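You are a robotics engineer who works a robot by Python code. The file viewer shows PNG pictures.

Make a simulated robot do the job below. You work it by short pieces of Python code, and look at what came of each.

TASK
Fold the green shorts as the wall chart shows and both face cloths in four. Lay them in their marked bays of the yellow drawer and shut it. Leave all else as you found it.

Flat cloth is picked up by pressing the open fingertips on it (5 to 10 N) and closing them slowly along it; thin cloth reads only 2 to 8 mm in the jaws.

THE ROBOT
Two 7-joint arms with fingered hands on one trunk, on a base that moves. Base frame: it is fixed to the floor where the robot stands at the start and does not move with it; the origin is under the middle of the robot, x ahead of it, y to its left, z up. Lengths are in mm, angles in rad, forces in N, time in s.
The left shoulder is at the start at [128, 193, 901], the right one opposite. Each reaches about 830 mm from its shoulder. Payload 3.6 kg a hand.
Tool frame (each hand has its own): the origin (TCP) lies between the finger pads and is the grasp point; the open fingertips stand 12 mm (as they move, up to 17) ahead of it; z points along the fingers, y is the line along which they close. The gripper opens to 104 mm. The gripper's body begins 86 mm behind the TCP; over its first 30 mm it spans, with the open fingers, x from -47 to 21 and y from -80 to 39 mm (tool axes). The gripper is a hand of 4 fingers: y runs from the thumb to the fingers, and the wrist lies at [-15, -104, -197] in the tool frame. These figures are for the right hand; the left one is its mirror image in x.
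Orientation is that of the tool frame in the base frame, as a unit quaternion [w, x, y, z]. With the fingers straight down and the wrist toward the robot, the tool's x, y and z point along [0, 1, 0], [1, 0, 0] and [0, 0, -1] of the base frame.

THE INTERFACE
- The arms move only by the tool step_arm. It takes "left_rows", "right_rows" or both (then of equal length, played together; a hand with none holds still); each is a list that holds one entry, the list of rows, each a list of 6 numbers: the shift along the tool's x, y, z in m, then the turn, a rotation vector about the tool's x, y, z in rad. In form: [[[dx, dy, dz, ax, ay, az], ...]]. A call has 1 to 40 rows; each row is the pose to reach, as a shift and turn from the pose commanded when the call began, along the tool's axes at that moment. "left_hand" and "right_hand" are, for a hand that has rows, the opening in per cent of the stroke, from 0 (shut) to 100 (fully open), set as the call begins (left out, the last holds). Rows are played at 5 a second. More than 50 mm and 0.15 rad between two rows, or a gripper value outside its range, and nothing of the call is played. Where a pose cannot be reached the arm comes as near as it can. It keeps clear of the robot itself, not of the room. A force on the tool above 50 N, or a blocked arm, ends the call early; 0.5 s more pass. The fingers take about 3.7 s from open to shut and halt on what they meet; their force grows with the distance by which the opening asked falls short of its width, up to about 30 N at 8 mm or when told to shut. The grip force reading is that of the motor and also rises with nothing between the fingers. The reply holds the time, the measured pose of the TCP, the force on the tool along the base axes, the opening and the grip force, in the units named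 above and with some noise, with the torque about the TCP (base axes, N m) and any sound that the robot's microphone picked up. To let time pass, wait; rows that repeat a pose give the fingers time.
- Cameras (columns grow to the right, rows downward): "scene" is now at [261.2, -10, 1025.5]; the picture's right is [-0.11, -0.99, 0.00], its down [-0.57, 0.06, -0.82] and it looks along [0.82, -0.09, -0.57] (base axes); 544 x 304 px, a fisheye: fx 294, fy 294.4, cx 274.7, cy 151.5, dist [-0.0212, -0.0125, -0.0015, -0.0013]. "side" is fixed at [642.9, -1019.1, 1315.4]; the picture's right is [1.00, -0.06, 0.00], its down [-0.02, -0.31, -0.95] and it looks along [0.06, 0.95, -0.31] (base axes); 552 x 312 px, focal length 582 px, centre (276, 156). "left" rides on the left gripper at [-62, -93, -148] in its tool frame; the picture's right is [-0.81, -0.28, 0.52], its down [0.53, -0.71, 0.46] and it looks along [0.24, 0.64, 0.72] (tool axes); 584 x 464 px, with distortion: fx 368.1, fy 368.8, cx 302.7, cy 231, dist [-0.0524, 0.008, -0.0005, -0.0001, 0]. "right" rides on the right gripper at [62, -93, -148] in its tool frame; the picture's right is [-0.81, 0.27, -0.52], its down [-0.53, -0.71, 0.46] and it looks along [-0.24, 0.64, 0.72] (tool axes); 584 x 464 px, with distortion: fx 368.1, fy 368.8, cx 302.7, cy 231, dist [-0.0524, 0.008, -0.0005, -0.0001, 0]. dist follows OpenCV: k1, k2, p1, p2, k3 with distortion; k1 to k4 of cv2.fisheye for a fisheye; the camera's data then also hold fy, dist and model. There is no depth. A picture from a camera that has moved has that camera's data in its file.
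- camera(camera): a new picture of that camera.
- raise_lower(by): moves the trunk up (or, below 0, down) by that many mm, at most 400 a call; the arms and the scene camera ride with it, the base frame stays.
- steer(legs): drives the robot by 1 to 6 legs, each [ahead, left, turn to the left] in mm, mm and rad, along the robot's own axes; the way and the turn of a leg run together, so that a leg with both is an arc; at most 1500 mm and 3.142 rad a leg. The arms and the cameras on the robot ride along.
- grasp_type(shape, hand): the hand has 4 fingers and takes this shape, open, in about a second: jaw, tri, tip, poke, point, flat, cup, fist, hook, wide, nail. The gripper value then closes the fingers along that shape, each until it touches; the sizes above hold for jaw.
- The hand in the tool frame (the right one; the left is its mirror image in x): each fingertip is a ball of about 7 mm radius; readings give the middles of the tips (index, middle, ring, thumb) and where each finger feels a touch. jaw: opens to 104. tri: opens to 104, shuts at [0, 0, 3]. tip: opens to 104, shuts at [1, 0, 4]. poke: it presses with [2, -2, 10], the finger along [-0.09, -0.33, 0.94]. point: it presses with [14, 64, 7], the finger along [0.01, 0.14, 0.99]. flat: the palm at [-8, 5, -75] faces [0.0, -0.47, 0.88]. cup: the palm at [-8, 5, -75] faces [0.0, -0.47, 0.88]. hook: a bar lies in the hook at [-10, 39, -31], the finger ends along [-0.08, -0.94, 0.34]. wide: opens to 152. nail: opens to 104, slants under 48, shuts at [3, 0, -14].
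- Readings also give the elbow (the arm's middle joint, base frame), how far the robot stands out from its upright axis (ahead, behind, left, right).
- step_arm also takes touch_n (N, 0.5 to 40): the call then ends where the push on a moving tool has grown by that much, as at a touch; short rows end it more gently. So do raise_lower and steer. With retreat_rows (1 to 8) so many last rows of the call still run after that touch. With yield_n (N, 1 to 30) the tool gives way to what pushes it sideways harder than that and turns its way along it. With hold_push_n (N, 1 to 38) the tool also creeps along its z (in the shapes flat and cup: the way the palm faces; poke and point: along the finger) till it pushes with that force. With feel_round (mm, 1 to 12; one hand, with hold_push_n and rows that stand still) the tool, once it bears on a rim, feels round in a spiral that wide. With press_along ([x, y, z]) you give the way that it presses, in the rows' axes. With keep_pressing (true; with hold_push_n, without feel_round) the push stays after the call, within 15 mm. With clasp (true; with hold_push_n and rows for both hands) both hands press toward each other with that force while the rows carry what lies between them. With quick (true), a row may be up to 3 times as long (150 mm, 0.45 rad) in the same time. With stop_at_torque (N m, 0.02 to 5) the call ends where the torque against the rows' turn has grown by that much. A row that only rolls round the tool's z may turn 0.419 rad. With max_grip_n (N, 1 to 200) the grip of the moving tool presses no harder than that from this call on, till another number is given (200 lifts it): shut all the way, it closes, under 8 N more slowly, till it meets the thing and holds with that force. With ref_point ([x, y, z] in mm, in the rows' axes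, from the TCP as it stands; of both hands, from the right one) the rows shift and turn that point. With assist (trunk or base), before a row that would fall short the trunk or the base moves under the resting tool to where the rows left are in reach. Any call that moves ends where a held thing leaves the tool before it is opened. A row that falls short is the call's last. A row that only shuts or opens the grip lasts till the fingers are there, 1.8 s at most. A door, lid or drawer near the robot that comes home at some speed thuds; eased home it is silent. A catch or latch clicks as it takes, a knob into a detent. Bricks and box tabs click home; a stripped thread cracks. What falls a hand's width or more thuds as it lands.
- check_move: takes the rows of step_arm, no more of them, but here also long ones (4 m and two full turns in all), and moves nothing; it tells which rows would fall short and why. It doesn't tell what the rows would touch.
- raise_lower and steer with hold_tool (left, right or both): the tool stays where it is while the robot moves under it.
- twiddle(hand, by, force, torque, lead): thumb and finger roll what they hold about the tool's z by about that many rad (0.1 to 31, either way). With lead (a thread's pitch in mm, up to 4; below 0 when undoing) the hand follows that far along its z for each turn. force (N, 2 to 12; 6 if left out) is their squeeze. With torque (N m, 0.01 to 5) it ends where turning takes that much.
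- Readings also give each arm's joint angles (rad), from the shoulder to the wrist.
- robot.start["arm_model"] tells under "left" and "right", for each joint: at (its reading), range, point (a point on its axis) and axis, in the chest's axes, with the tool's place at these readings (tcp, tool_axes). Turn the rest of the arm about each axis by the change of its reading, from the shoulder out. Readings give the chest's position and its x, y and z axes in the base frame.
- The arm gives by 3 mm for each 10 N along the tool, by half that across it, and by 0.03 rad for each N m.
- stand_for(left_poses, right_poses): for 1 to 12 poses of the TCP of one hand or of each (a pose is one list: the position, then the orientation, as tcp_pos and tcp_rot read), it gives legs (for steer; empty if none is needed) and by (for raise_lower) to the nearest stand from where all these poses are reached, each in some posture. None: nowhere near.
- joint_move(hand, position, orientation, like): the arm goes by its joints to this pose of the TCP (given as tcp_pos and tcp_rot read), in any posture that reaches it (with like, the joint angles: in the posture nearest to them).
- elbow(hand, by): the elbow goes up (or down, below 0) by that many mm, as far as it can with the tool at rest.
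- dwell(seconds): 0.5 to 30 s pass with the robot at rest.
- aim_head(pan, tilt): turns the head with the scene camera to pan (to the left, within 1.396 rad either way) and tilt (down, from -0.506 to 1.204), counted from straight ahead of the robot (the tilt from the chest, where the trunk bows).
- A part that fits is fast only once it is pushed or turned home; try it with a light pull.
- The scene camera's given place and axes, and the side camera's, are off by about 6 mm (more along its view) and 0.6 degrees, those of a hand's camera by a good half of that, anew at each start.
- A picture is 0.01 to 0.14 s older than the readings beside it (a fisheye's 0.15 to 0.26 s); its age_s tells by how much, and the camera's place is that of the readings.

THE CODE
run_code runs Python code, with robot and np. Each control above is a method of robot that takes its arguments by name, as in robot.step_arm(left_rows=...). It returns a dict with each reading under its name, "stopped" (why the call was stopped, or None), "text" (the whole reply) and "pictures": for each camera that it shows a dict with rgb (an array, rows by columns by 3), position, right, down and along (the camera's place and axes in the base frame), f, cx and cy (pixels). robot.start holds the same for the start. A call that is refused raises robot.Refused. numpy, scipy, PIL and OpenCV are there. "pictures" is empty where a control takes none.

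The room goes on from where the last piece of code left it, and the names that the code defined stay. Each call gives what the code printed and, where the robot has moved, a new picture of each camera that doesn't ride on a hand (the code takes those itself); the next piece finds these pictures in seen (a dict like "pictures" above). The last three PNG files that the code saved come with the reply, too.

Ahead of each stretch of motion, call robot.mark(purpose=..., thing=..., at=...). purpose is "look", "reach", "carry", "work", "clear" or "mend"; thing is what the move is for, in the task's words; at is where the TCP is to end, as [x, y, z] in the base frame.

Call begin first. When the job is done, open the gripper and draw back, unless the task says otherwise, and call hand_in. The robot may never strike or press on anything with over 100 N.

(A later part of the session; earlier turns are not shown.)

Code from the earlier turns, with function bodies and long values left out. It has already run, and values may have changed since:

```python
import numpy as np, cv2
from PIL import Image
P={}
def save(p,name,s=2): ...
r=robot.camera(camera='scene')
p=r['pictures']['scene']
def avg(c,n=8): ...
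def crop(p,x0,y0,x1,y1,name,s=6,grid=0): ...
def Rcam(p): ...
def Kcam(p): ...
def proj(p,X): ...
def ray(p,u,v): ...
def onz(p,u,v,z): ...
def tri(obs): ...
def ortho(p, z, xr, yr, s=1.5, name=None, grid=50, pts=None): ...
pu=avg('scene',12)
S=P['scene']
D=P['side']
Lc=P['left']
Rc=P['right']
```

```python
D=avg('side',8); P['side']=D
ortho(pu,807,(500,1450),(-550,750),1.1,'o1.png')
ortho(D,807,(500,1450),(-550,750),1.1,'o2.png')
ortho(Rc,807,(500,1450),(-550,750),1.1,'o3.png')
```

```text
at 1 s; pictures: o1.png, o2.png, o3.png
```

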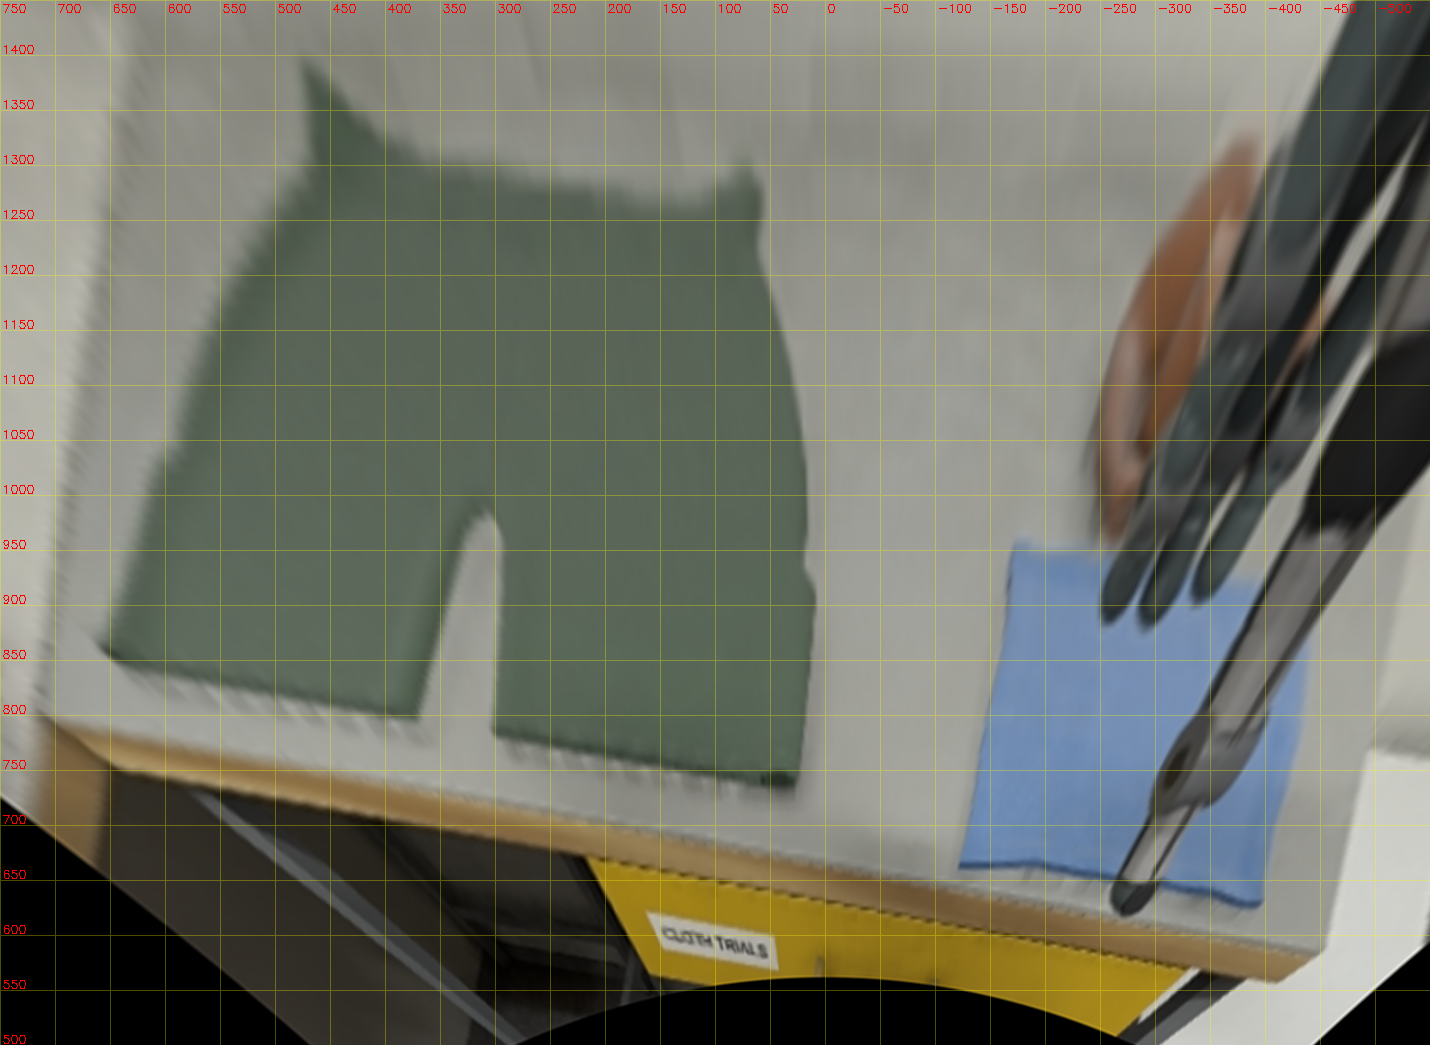

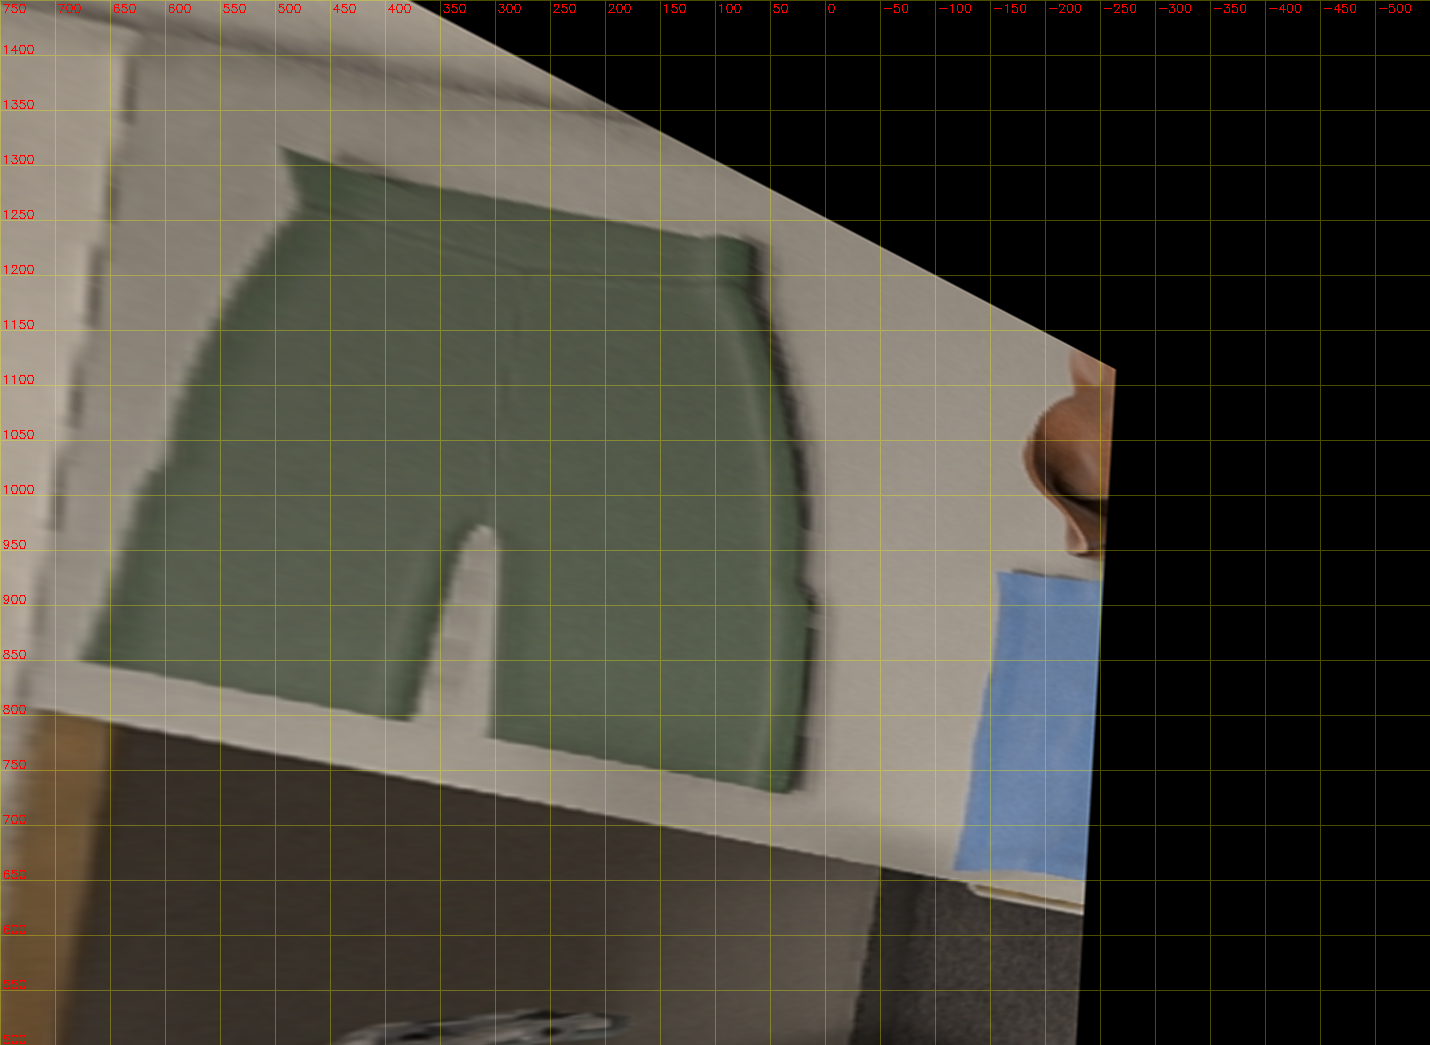

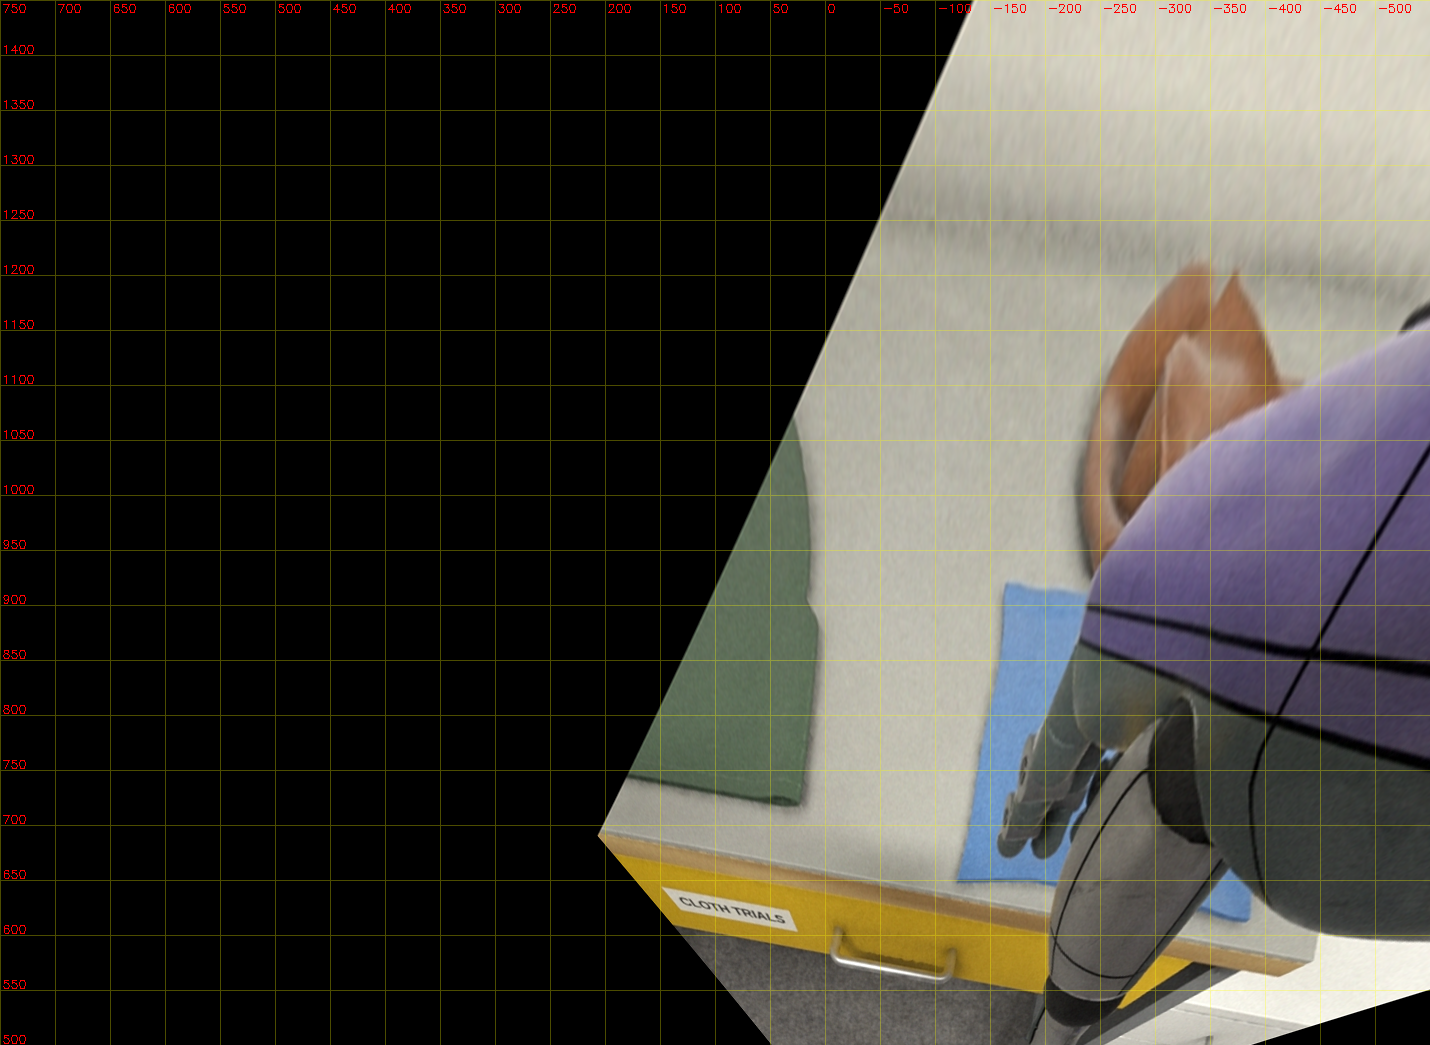

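```python
from scipy.spatial.transform import Rotation as Rot, Slerp
from scipy.optimize import least_squares
TH=-0.181; O=np.array([665.,0.]); ZT=804.
EU=np.array([np.cos(TH),np.sin(TH),0]); EV=np.array([-np.sin(TH),np.cos(TH),0]); EZ=np.array([0,0,1.])
def W(u,v,z): return np.array([O[0],O[1],0])+u*EU+v*EV+z*EZ
def T(X):
    X=np.asarray(X,float); d=X-np.array([O[0],O[1],0]); return np.array([d@EU,d@EV,X[...,2]]).T.round(1)
def q2R(q): return Rot.from_quat([q[1],q[2],q[3],q[0]]).as_matrix()
def R2q(R):
    q=Rot.from_matrix(R).as_quat(); return [float(q[3]),float(q[0]),float(q[1]),float(q[2])]
R0=np.array([[0,1,0],[1,0,0],[0,0,-1.]]).T
def ori(yaw,pitch=0,roll=0):
    # yaw (deg): direction of tool y from table +u toward +v ; pitch>0: fingers point toward tool +y (wrist lower/back)
    return Rot.from_euler('z',TH+np.radians(yaw)).as_matrix()@R0@Rot.from_euler('x',-np.radians(pitch)).as_matrix()@Rot.from_euler('y',np.radians(roll)).as_matrix()
def pose(p,R): return [float(x) for x in p]+R2q(R)
AM=robot.start['arm_model']
def fk(h,q,all=False):
    m=AM[h]; R=np.eye(3); t=np.zeros(3); pts=[]
    for i in range(7):
        a=np.array(m['axis'][i]); a=a/np.linalg.norm(a); p=np.array(m['point'][i])
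        pts.append(R@p+t)
        Ri=Rot.from_rotvec(a*(q[i]-m['at'][i])).as_matrix()
        t=R@(p-Ri@p)+t; R=R@Ri
    P_=R@np.array(m['tcp'])+t; RT=R@np.array(m['tool_axes']).T
    return (P_,RT,np.array(pts)) if all else (P_,RT)
st=robot.start
C=np.array(st['chest axes']).T; c=np.array(st['chest position'])
for h in ['left','right']:
    p,R,pts=fk(h,st[h+'_joint angles'],True); print(C@p+c,(C@R).round(2),(pts@C.T+c).round(0))
for nm,lp,rp in [('leftnear',[W(90,640,815),W(90,350,1080),W(90,60,830)],[W(510,510,815),W(510,350,980),W(510,185,830)]),
                 ('leftfar',[W(510,510,815),W(510,350,980),W(510,185,830)],[W(90,640,815),W(90,350,1080),W(90,60,830)])]:
  for yl,yr in [(0,0),(-90,90),(90,90),(-90,-90),(-45,45)]:
    try:
        r=robot.stand_for(left_poses=[pose(p,ori(yl)) for p in lp],right_poses=[pose(p,ori(yr)) for p in rp])
        print(nm,yl,yr,r['text'] if isinstance(r,dict) else r)
    except Exception as e: print(nm,yl,yr,e)
```

```text
[496.69421396 302.5202249  994.88319716] [[ 0.  1.  0.]
 [ 1. -0.  0.]
 [ 0.  0. -1.]] [[ 128.  125.  901.]
 [ 128.  193.  901.]
 [ 162.  278.  919.]
 [ 257.  466.  983.]
 [ 310.  434. 1058.]
 [ 392.  317. 1192.]
 [ 425.  318. 1148.]]
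[ 489.51313486 -126.27927776  950.6489376 ] [[ 0.  1. -0.]
 [ 1. -0.  0.]
 [ 0. -0. -1.]] [[ 128. -125.  901.]
 [ 128. -193.  901.]
 [ 187. -259.  930.]
 [ 338. -394. 1016.]
 [ 369. -320. 1069.]
 [ 385. -141. 1148.]
 [ 418. -141. 1104.]]
leftnear 0 0 legs: None
by: None
leftnear -90 90 legs: [[600.0, 150.0, 0.0], [0.0, 0.0, 0.524]]
by: 200.0
leftnear 90 90 legs: None
by: None
leftnear -90 -90 legs: None
by: None
leftnear -45 45 legs: None
by: None
leftfar 0 0 legs: None
by: None
leftfar -90 90 legs: None
by: None
leftfar 90 90 legs: None
by: None
leftfar -90 -90 legs: None
by: None
leftfar -45 45 legs: None
by: None
at 1 s; pictures: scene, side
```

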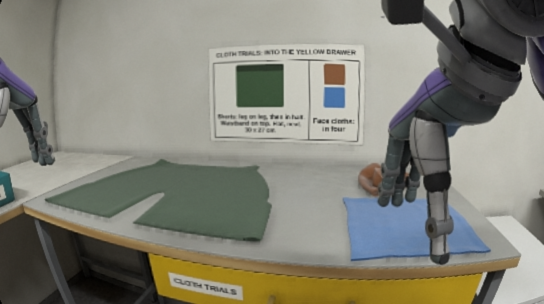

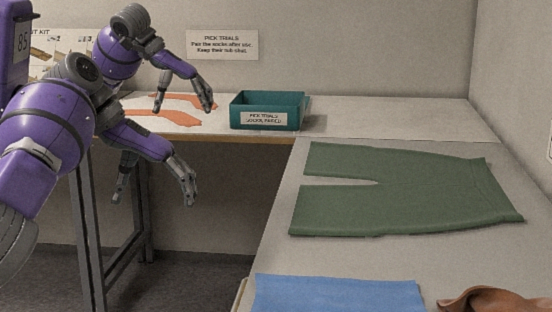

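```python
robot.mark(purpose="reach", thing="green shorts", at=[496.7,302.8,1194.8])
r=robot.raise_lower(by=200)
r=robot.aim_head(pan=0.1, tilt=0.6)
print(r['text']); last=r
p=avg('scene',6); P['s2']=p
print({k:v for k,v in p.items() if k!='rgb'})
save(p,'scene.png',3)
```

```text
time: 5.6
left_tcp_pos: [496.9, 302.9, 1194.2]
left_tcp_rot: [0.001, 0.707, 0.707, 0.0]
left_ft_force: [-0.4, 0.1, -0.2]
left_ft_torque: [-0.02, -0.06, 0.0]
left_grip_width: 103.7
left_finger_force: 0.1
left_shape: jaw
left_fingertips: [[-6.0, 58.1, 2.6], [11.0, 58.8, 4.1], [28.3, 60.2, 0.1], [-0.4, -59.3, 2.6]]
left_joint angles: [2.274, 0.953, -0.723, 1.698, 1.316, -2.011, 0.565]
left_elbow: [272.0, 436.0, 1155.0]
right_tcp_pos: [489.7, -126.6, 1150.8]
right_tcp_rot: [-0.001, 0.708, 0.706, 0.001]
right_ft_force: [0.0, 0.2, -0.3]
right_ft_torque: [-0.02, -0.03, -0.02]
right_grip_width: 103.7
right_finger_force: 0.0
right_shape: jaw
right_fingertips: [[6.1, 57.3, 2.3], [-10.8, 59.3, 3.4], [-28.2, 59.3, -0.8], [0.5, -59.7, 1.8]]
right_joint angles: [2.388, 0.695, -1.037, 1.922, -1.772, 1.923, -2.028]
right_elbow: [325.0, -373.0, 1185.0]
trunk travel left (down, up): [-337.0, 199.0]
robot x, y, heading: [-2.0, -1.0, -0.001]
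stands out: [570.0, 280.0, 510.0, 450.0]
chest position: [63.9, 0.0, 1116.8]
chest axes: [[0.8453, 0.0, -0.5343], [0.0, 1.0, 0.0], [0.5343, 0.0, 0.8453]]
head pan, tilt: [0.101, 0.6]
{'position': array([ 202.8,    9.4, 1237.5]), 'right': array([ 0.1007, -0.9949,  0.    ]), 'down': array([-0.5616, -0.0569, -0.8254]), 'along': array([ 0.8212,  0.0832, -0.5645]), 'f': 294.0, 'cx': 274.7, 'cy': 151.5, 'fy': 294.4, 'dist': array([-0.0212, -0.0125, -0.0015, -0.0013]), 'model': 'fisheye', 'age_s': 0.212}
at 6 s; pictures: scene, side, scene.png
```

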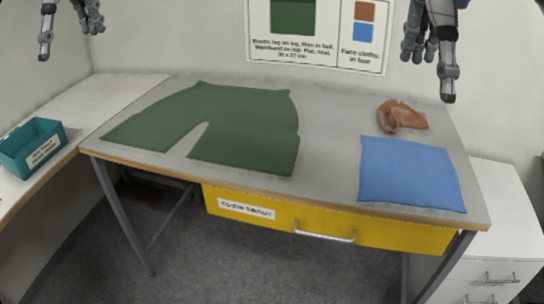

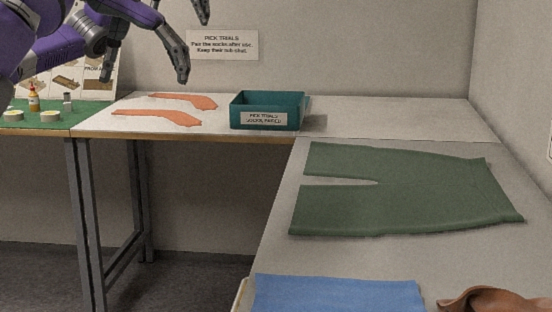

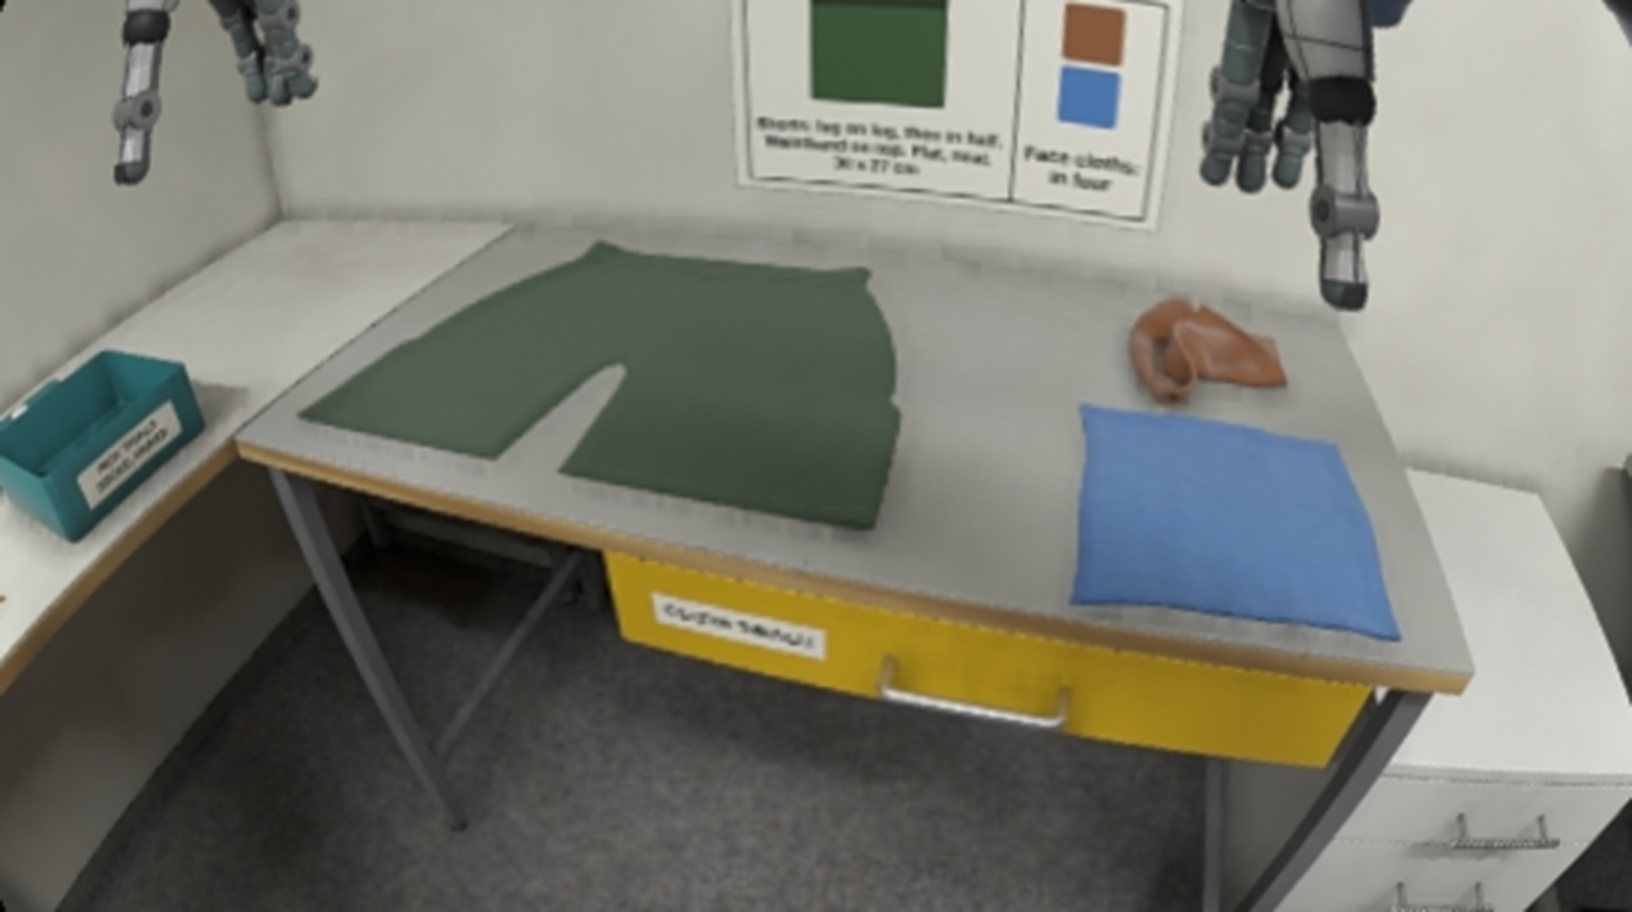

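```python
ortho(P['s2'],807,(500,1450),(-550,750),1.1,'o1.png')
robot.mark(purpose="look", thing="room between base and table", at=[496.9,302.9,1194.2])
r=robot.aim_head(pan=0.0, tilt=1.2)
p=avg('scene',4); P['sdown']=p
print({k:v for k,v in p.items() if k!='rgb'})
save(p,'scene.png',3)
```

```text
{'position': array([1.6790e+02, 1.0000e-01, 1.1906e+03]), 'right': array([ 6.e-04, -1.e+00,  0.e+00]), 'down': array([-9.325e-01, -6.000e-04, -3.611e-01]), 'along': array([ 3.611e-01,  2.000e-04, -9.325e-01]), 'f': 294.0, 'cx': 274.7, 'cy': 151.5, 'fy': 294.4, 'dist': array([-0.0212, -0.0125, -0.0015, -0.0013]), 'model': 'fisheye', 'age_s': 0.211}
at 7 s; pictures: scene, side, o1.png, scene.png
```

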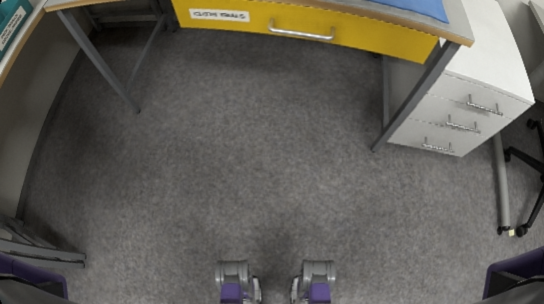

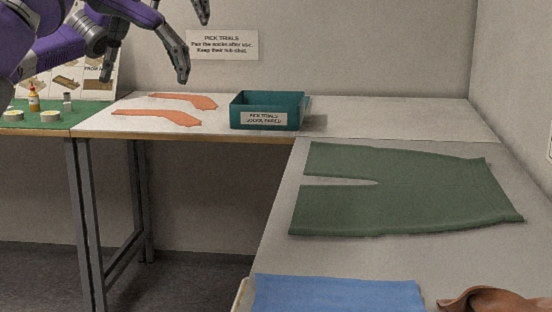

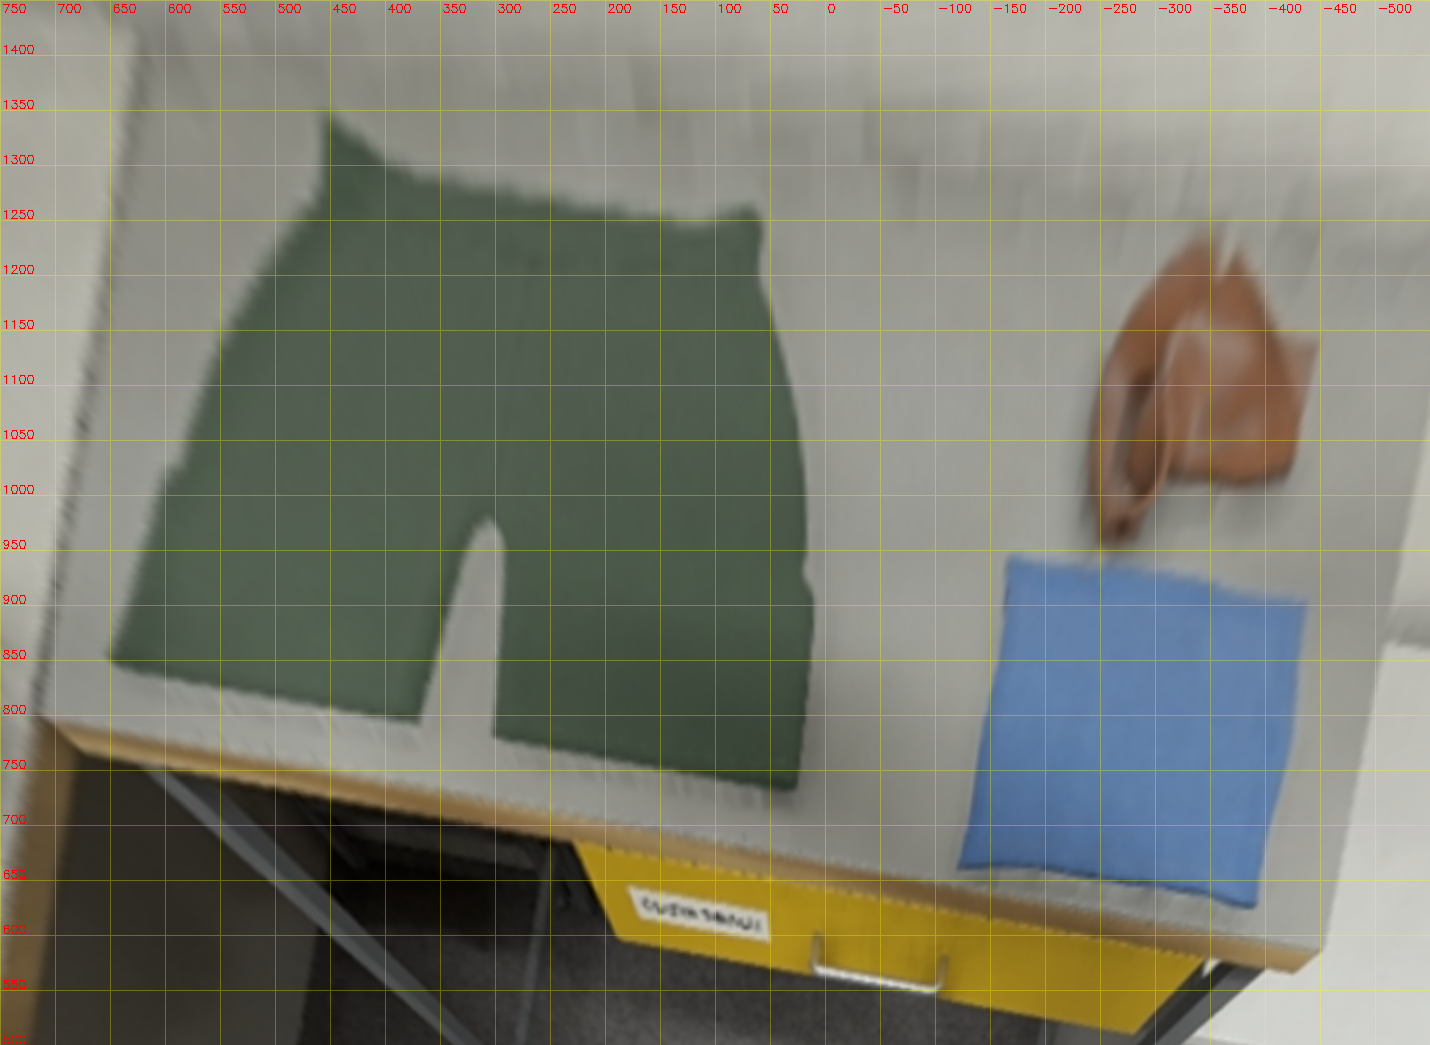

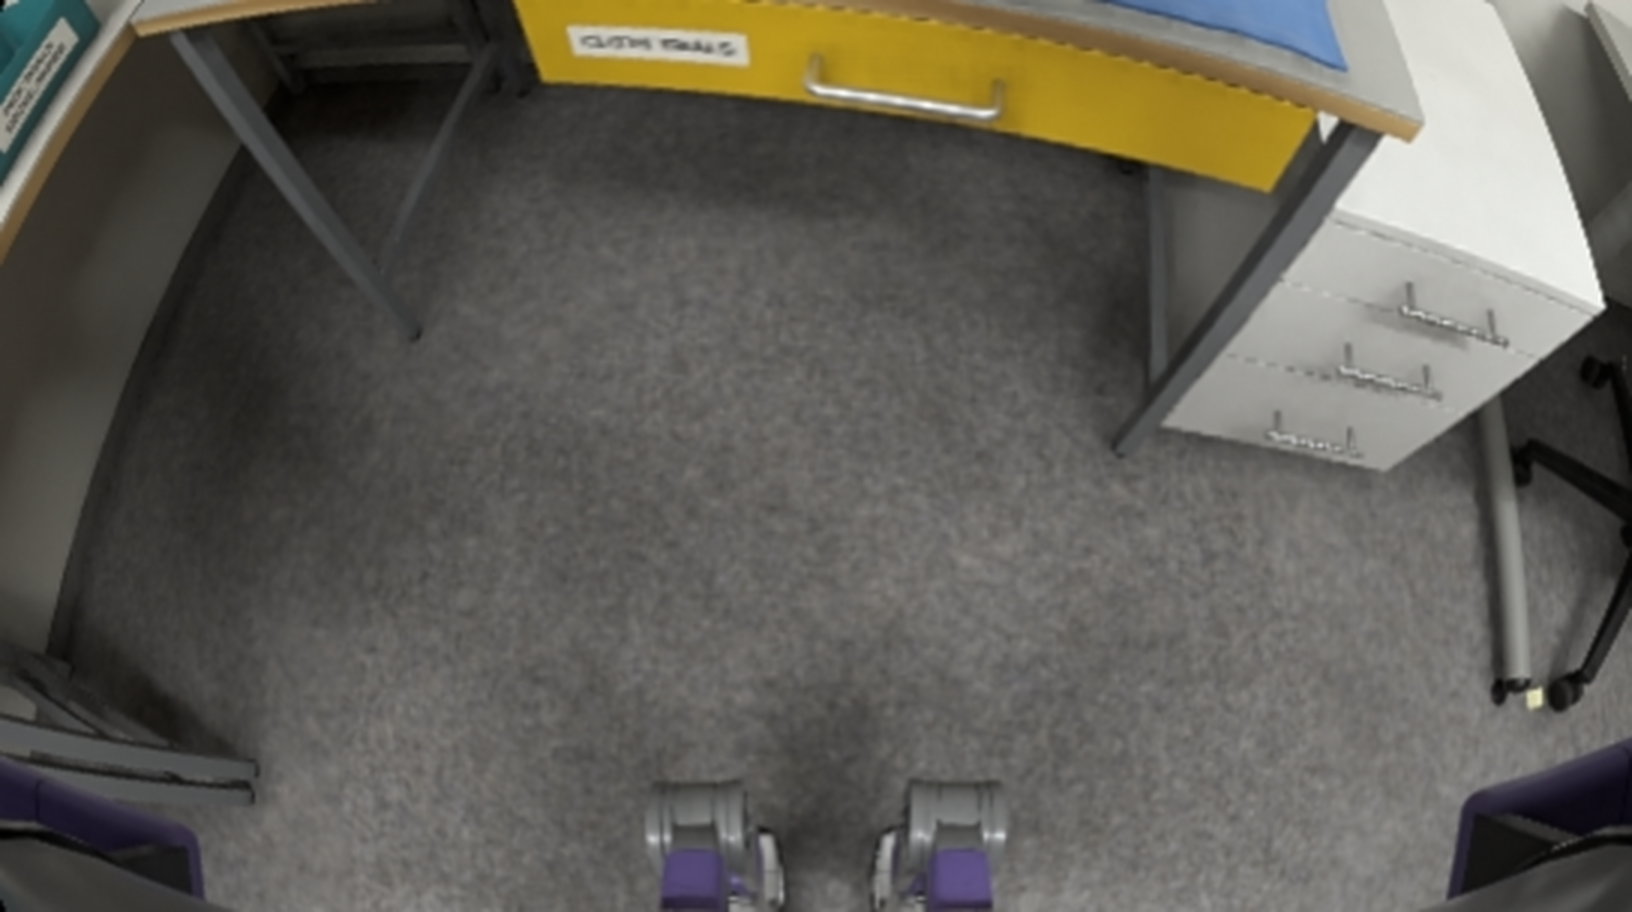

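```python
last=r
def cur(h,r=None):
    r=r or last
    return np.array(r[h+'_tcp_pos'],float), q2R(r[h+'_tcp_rot'])
def rel(p0,R0_,poses):
    return [[*(R0_.T@(np.asarray(p)-p0)/1000).tolist(),*Rot.from_matrix(R0_.T@R).as_rotvec().tolist()] for p,R in poses]
def basepose(r=None):
    return np.array((r or last)['robot x, y, heading'],float)
def virt(stand,poses):
    # stand=(u,v,yaw deg rel. table) -> poses moved so that they lie to the present robot as they would to that stand
    b=basepose(); s=W(stand[0],stand[1],0); a=TH+np.radians(stand[2])
    Rz=Rot.from_euler('z',b[2]-a).as_matrix()
    return [(Rz@(np.asarray(p)-s)+np.array([b[0],b[1],0]),Rz@R) for p,R in poses]
def chk(L=None,Rr=None,stand=None):
    kw={}
    for h,ps in (('left',L),('right',Rr)):
        if ps is not None:
            if stand is not None: ps=virt(stand,ps)
            kw[h+'_rows']=[rel(*cur(h),ps)]
    return robot.check_move(**kw)
import time
t=time.time()
Lp=[(W(100,630,900),ori(-45)),(W(100,630,815),ori(-45)),(W(100,480,960),ori(-45)),(W(100,350,1000),ori(-45)),(W(100,200,950),ori(-45)),(W(100,70,830),ori(-45))]
Rp=[(W(495,510,900),ori(45)),(W(495,510,815),ori(45)),(W(495,430,900),ori(45)),(W(495,350,930),ori(45)),(W(495,270,900),ori(45)),(W(495,190,830),ori(45))]
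x=chk(Lp,Rp,(-170,330,20)); print(x); print(time.time()-t)
```

```text
{'stopped': None, 'text': 'left hand would fall short: row 3, 4, 5, 6 (row 3: joint 4 at its end (1 is at the shoulder); short by 151.0 mm and 0.0 rad; no clear posture reaches the last pose from here; it does with the base -71.0 mm ahead and -71.0 to the left; it does with the tool turned by [-0.471, -0.227, 0.0] rad about the base axes; with assist the robot looks for a place from which the rows are in reach)\nright hand would fall short: row 5, 6 (row 5: joint 7 at its end (1 is at the shoulder); short by 8.0 mm and 0.0 rad; another posture of the arm reaches the last pose; with assist the robot looks for a place from which the rows are in reach)\nleft fingertips at the last pose, as now bent (base frame): [[181.0, -392.0, 827.0], [197.0, -386.0, 826.0], [212.0, -380.0, 830.0], [137.0, -284.0, 828.0]]\nright fingertips at the last pose, as now bent (base frame): [[625.0, -331.0, 827.0], [633.0, -346.0, 826.0], [640.0, -361.0, 830.0], [521.0, -386.0, 828.0]]', 'left hand would fall short': 'row 3, 4, 5, 6 (row 3: joint 4 at its end (1 is at the shoulder); short by 151.0 mm and 0.0 rad; no clear posture reaches the last pose from here; it does with the base -71.0 mm ahead and -71.0 to the left; it does with the tool turned by [-0.471, -0.227, 0.0] rad about the base axes; with assist the robot looks for a place from which the rows are in reach)', 'right hand would fall short': 'row 5, 6 (row 5: joint 7 at its end (1 is at the shoulder); short by 8.0 mm and 0.0 rad; another posture of the arm reaches the last pose; with assist the robot looks for a place from which the rows are in reach)', 'left fingertips at the last pose, as now bent (base frame)': [[181.0, -392.0, 827.0], [197.0, -386.0, 826.0], [212.0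, -380.0, 830.0], [137.0, -284.0, 828.0]], 'right fingertips at the last pose, as now bent (base frame)': [[625.0, -331.0, 827.0], [633.0, -346.0, 826.0], [640.0, -361.0, 830.0], [521.0, -386.0, 828.0]], 'pictures': {}}
0.5737643241882324
at 7 s; pictures: scene, side
```

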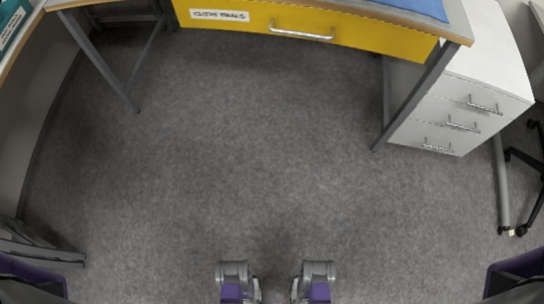

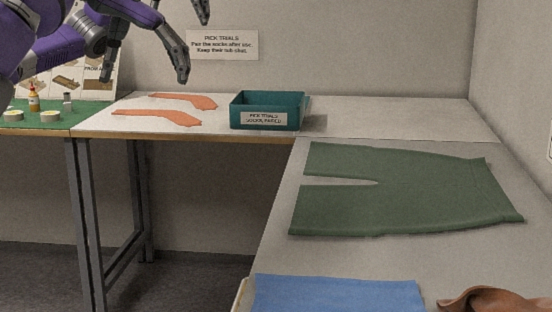

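```python
def rodr(a,th):
    K=np.array([[0,-a[2],a[1]],[a[2],0,-a[0]],[-a[1],a[0],0]]); return np.eye(3)+np.sin(th)*K+(1-np.cos(th))*K@K
MM={}
for h in AM:
    m=AM[h]; ax=np.array(m['axis']); ax/=np.linalg.norm(ax,axis=1)[:,None]
    U,_,Vt=np.linalg.svd(np.array(m['tool_axes']).T)
    MM[h]=dict(ax=ax,pt=np.array(m['point']),at=np.array(m['at']),lo=np.array(m['range'])[:,0],hi=np.array(m['range'])[:,1],tcp=np.array(m['tcp']),R=U@Vt)
def fkj(h,q):
    m=MM[h]; R=np.eye(3); t=np.zeros(3); pts=np.zeros((7,3)); axs=np.zeros((7,3))
    for i in range(7):
        p=m['pt'][i]; pts[i]=R@p+t; axs[i]=R@m['ax'][i]
        Ri=rodr(m['ax'][i],q[i]-m['at'][i]); t=R@(p-Ri@p)+t; R=R@Ri
    P_=R@m['tcp']+t
    J=np.vstack([np.cross(axs,P_-pts).T/300,axs.T])
    return P_,R@m['R'],pts,J
def logR(R):
    v=np.array([R[2,1]-R[1,2],R[0,2]-R[2,0],R[1,0]-R[0,1]])/2; s=np.linalg.norm(v); cc=(np.trace(R)-1)/2
    return v*(np.arctan2(s,cc)/s if s>1e-9 else 1)
def ik(h,p,R,q0,it=40):
    m=MM[h]; q=np.array(q0,float); mid=(m['lo']+m['hi'])/2; half=(m['hi']-m['lo'])/2
    for k in range(it):
        P_,RT,pts,J=fkj(h,q)
        e=np.r_[(p-P_)/300,logR(R@RT.T)]
        n=np.linalg.norm(e)
        if n>0.4: e*=0.4/n
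        Ji=J.T@np.linalg.inv(J@J.T+2e-3*np.eye(6))
        x=(q-mid)/half; g=-0.25*x**7/half if k<it-6 else 0*x
        dq=Ji@e+(np.eye(7)-np.linalg.pinv(J)@J)@g
        q=np.clip(q+dq,m['lo'],m['hi'])
    P_,RT,pts,J=fkj(h,q)
    err=np.linalg.norm(p-P_)+300*np.linalg.norm(logR(R@RT.T))
    return q,err,np.min(np.minimum(q-m['lo'],m['hi']-q)),pts
def chest(stand,dz=0):
    # model from the two heights seen
    z=1116.8+dz; pit=np.interp(z,[715,915,1116.8,1316],[0.93,0.752,0.5635,0.37]); x=np.interp(z,[715,915,1116.8,1316],[150,115.3,65.9,10])
    a=TH+np.radians(stand[2]); Rz=rodr(EZ,a)
    return W(stand[0],stand[1],0)+Rz@np.array([x,0,z]), Rz@rodr(np.array([0,1,0.]),pit)
def trial(h,poses,stand,dz=0,q0=None,it=25):
    c,C=chest(stand,dz); q=np.array(q0 if q0 is not None else last[h+'_joint angles']); out=[]
    for i,(p,R) in enumerate(poses):
        q,e,mg,pts=ik(h,C.T@(p-c),C.T@R,q,it+15*(i==0)); out.append((q,e,mg,pts@C.T+c))
    return out
t=time.time()
def summ(o): return ' '.join('%4s'%('X' if e>3 else '%.2f'%mg) for q,e,mg,_ in o)
for stand in [(-200,330,20),(-250,250,30),(-200,200,40),(-250,350,0),(-180,250,45)]:
    print(stand)
    for y in (-90,-45,0,45,90):
        print('  yaw',y,'L',summ(trial('left',[(p,ori(y)) for p,_ in Lp[1:]],stand)),' R',summ(trial('right',[(p,ori(y)) for p,_ in Rp[1:]],stand)))
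print(time.time()-t)
```

```text
(-200, 330, 20)
  yaw -90 L 0.51 0.26 0.32 0.30    X  R    X    X 0.11 0.18 0.32
  yaw -45 L 0.22    X 0.08 0.21    X  R    X    X    X    X    X
  yaw 0 L    X    X 0.10    X    X  R 0.61 0.72 0.70 0.73 0.66
  yaw 45 L    X 0.00 0.20    X    X  R 0.15 0.13 0.01    X    X
  yaw 90 L 0.04    X    X    X    X  R    X    X    X    X    X
(-250, 250, 30)
  yaw -90 L 0.43 0.50 0.63 0.34    X  R    X    X    X    X 0.29
  yaw -45 L 0.69 0.35 0.31 0.33    X  R    X    X    X    X    X
  yaw 0 L 0.38 0.13 0.22 0.12    X  R    X 0.75 0.73 0.74 0.68
  yaw 45 L 0.31 0.21 0.27    X    X  R    X 0.01    X    X    X
  yaw 90 L 0.19 0.23 0.16    X    X  R    X    X    X    X    X
(-200, 200, 40)
  yaw -90 L 0.37 0.46 0.58 0.36    X  R    X    X    X    X 0.25
  yaw -45 L 0.74 0.39 0.27 0.30    X  R    X    X    X 0.10 0.26
  yaw 0 L 0.48 0.13 0.12 0.14    X  R 0.63 0.62 0.58 0.65 0.57
  yaw 45 L 0.36 0.14 0.26    X    X  R 0.35 0.36 0.29 0.18 0.00
  yaw 90 L 0.20 0.23 0.17    X    X  R    X    X    X    X    X
(-250, 350, 0)
  yaw -90 L 0.43 0.18 0.25 0.50 0.24  R    X    X    X    X    X
  yaw -45 L 0.15    X 0.02 0.34 0.13  R    X    X    X 0.16 0.51
  yaw 0 L    X    X 0.06 0.26    X  R    X    X 0.40 0.65 0.58
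  yaw 45 L    X    X 0.19 0.03    X  R    X    X    X    X    X
  yaw 90 L 0.01    X    X    X    X  R    X    X    X    X    X
(-180, 250, 45)
  yaw -90 L 0.42 0.52 0.53 0.15    X  R    X 0.03 0.07 0.11 0.21
  yaw -45 L 0.67 0.30 0.25 0.13    X  R 0.36 0.25 0.21 0.23 0.40
  yaw 0 L 0.36 0.08 0.14    X    X  R 0.55 0.54 0.52 0.56 0.56
  yaw 45 L 0.27 0.14 0.22    X    X  R 0.51 0.42 0.28 0.11    X
  yaw 90 L 0.23 0.23 0.05    X    X  R    X    X    X    X    X
1.1503818035125732
at 7 s; pictures: none, as the robot has not moved
```

```python
def best(h,p,R,stand,dz=0):
    c,C=chest(stand,dz); pc=C.T@(p-c)
    wr=pc+C.T@R@np.array([-15 if h=='right' else 15,-104,-197]); sh=MM[h]['pt'][1]
    d=np.linalg.norm(wr-sh)
    if d>605: return -1,d,None
    q,e,mg,pts=ik(h,pc,C.T@R,last[h+'_joint angles'],35)
    return (mg if e<3 else -1),d,(q,pts@C.T+c)
t=time.time()
for far,near in (('right','left'),('left','right')):
  for nm,pf,pn in (('start',W(495,510,815),W(100,630,815)),('end',W(495,190,830),W(100,70,830))):
    print('== far',far,nm)
    for yaw in ((15,30,45) if far=='right' else (-15,-30,-45)):
      for v in ((250,350,450) if nm=='start' else (0,100,200,300,400)):
        s=(-170,v,yaw)
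        a=[best(far,pf,ori(y),s)[0] for y in (-90,-65,65,90)]
        b=[best(near,pn,ori(y),s)[0] for y in (-110,-90,-65,65,90,110)]
        f=lambda z:' '.join('  X ' if x<0 else '%.2f'%x for x in z)
        print(s,'far',f(a),'| near',f(b))
print(time.time()-t)
```

```text
== far right start
(-170, 250, 15) far   X    X    X    X  | near 0.43 0.57 0.44   X  0.02 0.04
(-170, 350, 15) far   X    X    X    X  | near 0.40 0.31 0.17   X    X    X 
(-170, 450, 15) far   X  0.30   X    X  | near 0.26 0.15 0.00   X    X    X 
(-170, 250, 30) far   X    X    X    X  | near 0.32 0.46 0.59 0.10 0.12 0.09
(-170, 350, 30) far   X  0.26   X    X  | near 0.42 0.49 0.33 0.05   X    X 
(-170, 450, 30) far 0.17 0.25   X    X  | near 0.47 0.34 0.18 0.03   X    X 
(-170, 250, 45) far   X  0.26   X    X  | near 0.29 0.40 0.59 0.21 0.19 0.21
(-170, 350, 45) far 0.14 0.22   X    X  | near 0.39 0.51 0.54 0.21 0.16   X 
(-170, 450, 45) far 0.16 0.21   X    X  | near 0.49 0.56 0.38 0.21   X    X 
== far right end
(-170, 0, 15) far   X    X    X    X  | near 0.23 0.10   X    X    X    X 
(-170, 100, 15) far   X  0.30   X    X  | near 0.35 0.21 0.07   X    X    X 
(-170, 200, 15) far 0.17 0.29   X    X  | near 0.38 0.42 0.32   X    X    X 
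(-170, 300, 15) far 0.21 0.30   X    X  | near 0.07 0.10 0.06   X    X    X 
(-170, 400, 15) far 0.24 0.35   X    X  | near   X    X    X    X    X    X 
(-170, 0, 30) far   X  0.27   X    X  | near 0.44 0.30 0.13   X    X    X 
(-170, 100, 30) far 0.14 0.24   X    X  | near 0.43 0.40 0.25   X    X    X 
(-170, 200, 30) far 0.18 0.24   X    X  | near 0.13 0.18 0.17   X    X    X 
(-170, 300, 30) far 0.18 0.25   X    X  | near   X    X    X    X    X    X 
(-170, 400, 30) far 0.19 0.32   X    X  | near   X    X    X    X    X    X 
(-170, 0, 45) far 0.11 0.21   X    X  | near 0.43 0.50 0.32   X    X    X 
(-170, 100, 45) far 0.15 0.20   X    X  | near 0.17 0.25 0.29   X    X    X 
(-170, 200, 45) far 0.13 0.18   X    X  | near   X    X    X    X    X    X 
(-170, 300, 45) far 0.13 0.26   X    X  | near   X    X    X    X    X    X 
(-170, 400, 45) far 0.23 0.44   X    X  | near   X    X    X    X    X    X 
== far left start
(-170, 250, -15) far 0.41 0.76 0.30 0.16 | near   X    X    X    X    X    X 
(-170, 350, -15) far 0.55 0.85 0.21 0.12 | near   X    X    X    X    X    X 
(-170, 450, -15) far 0.64 0.89 0.17 0.10 | near   X    X    X  0.20 0.23   X 
(-170, 250, -30) far 0.56 0.56 0.39 0.18 | near   X    X    X    X    X    X 
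(-170, 350, -30) far 0.69 0.86 0.21 0.10 | near   X    X    X    X    X    X 
(-170, 450, -30) far 0.74 1.00 0.14 0.09 | near   X    X    X  0.00   X    X 
(-170, 250, -45) far 0.32 0.55 0.62 0.37 | near   X    X    X    X    X    X 
(-170, 350, -45) far 0.42 0.59 0.38 0.17 | near   X    X    X    X    X    X 
(-170, 450, -45) far 0.55 0.76 0.18 0.07 | near   X    X    X    X    X    X 
== far left end
(-170, 0, -15) far 0.50 0.80 0.21 0.11 | near   X    X    X  0.16 0.15   X 
(-170, 100, -15) far 0.60 0.85 0.17 0.10 | near 0.17 0.13 0.11   X    X    X 
(-170, 200, -15) far 0.67 0.88 0.16 0.10 | near 0.32 0.22 0.06   X    X    X 
(-170, 300, -15) far 0.66 0.81 0.11   X  | near 0.16 0.04   X    X    X    X 
(-170, 400, -15) far   X  0.49   X    X  | near 0.12   X    X    X    X    X 
(-170, 0, -30) far 0.64 0.77 0.23 0.09 | near   X    X    X  0.32   X    X 
(-170, 100, -30) far 0.71 1.01 0.14 0.09 | near   X    X    X  0.16   X    X 
(-170, 200, -30) far 0.74 0.98 0.13 0.09 | near 0.22 0.20 0.22   X    X    X 
(-170, 300, -30) far 0.77 0.94 0.12 0.05 | near 0.33 0.22 0.06   X    X    X 
(-170, 400, -30) far 0.80 0.94   X    X  | near 0.27 0.18 0.04   X    X    X 
(-170, 0, -45) far 0.44 0.61 0.42 0.19 | near   X    X    X  0.13   X    X 
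(-170, 100, -45) far 0.52 0.71 0.19 0.05 | near   X    X    X  0.17   X    X 
(-170, 200, -45) far 0.77 0.85 0.10 0.06 | near 0.00 0.01 0.07   X    X    X 
(-170, 300, -45) far 0.91 0.89 0.10 0.07 | near 0.26 0.29 0.24   X    X    X 
(-170, 400, -45) far 0.86 1.00 0.10   X  | near 0.31 0.32 0.23   X    X    X 
2.5886130332946777
at 7 s; pictures: none, as the robot has not moved
```

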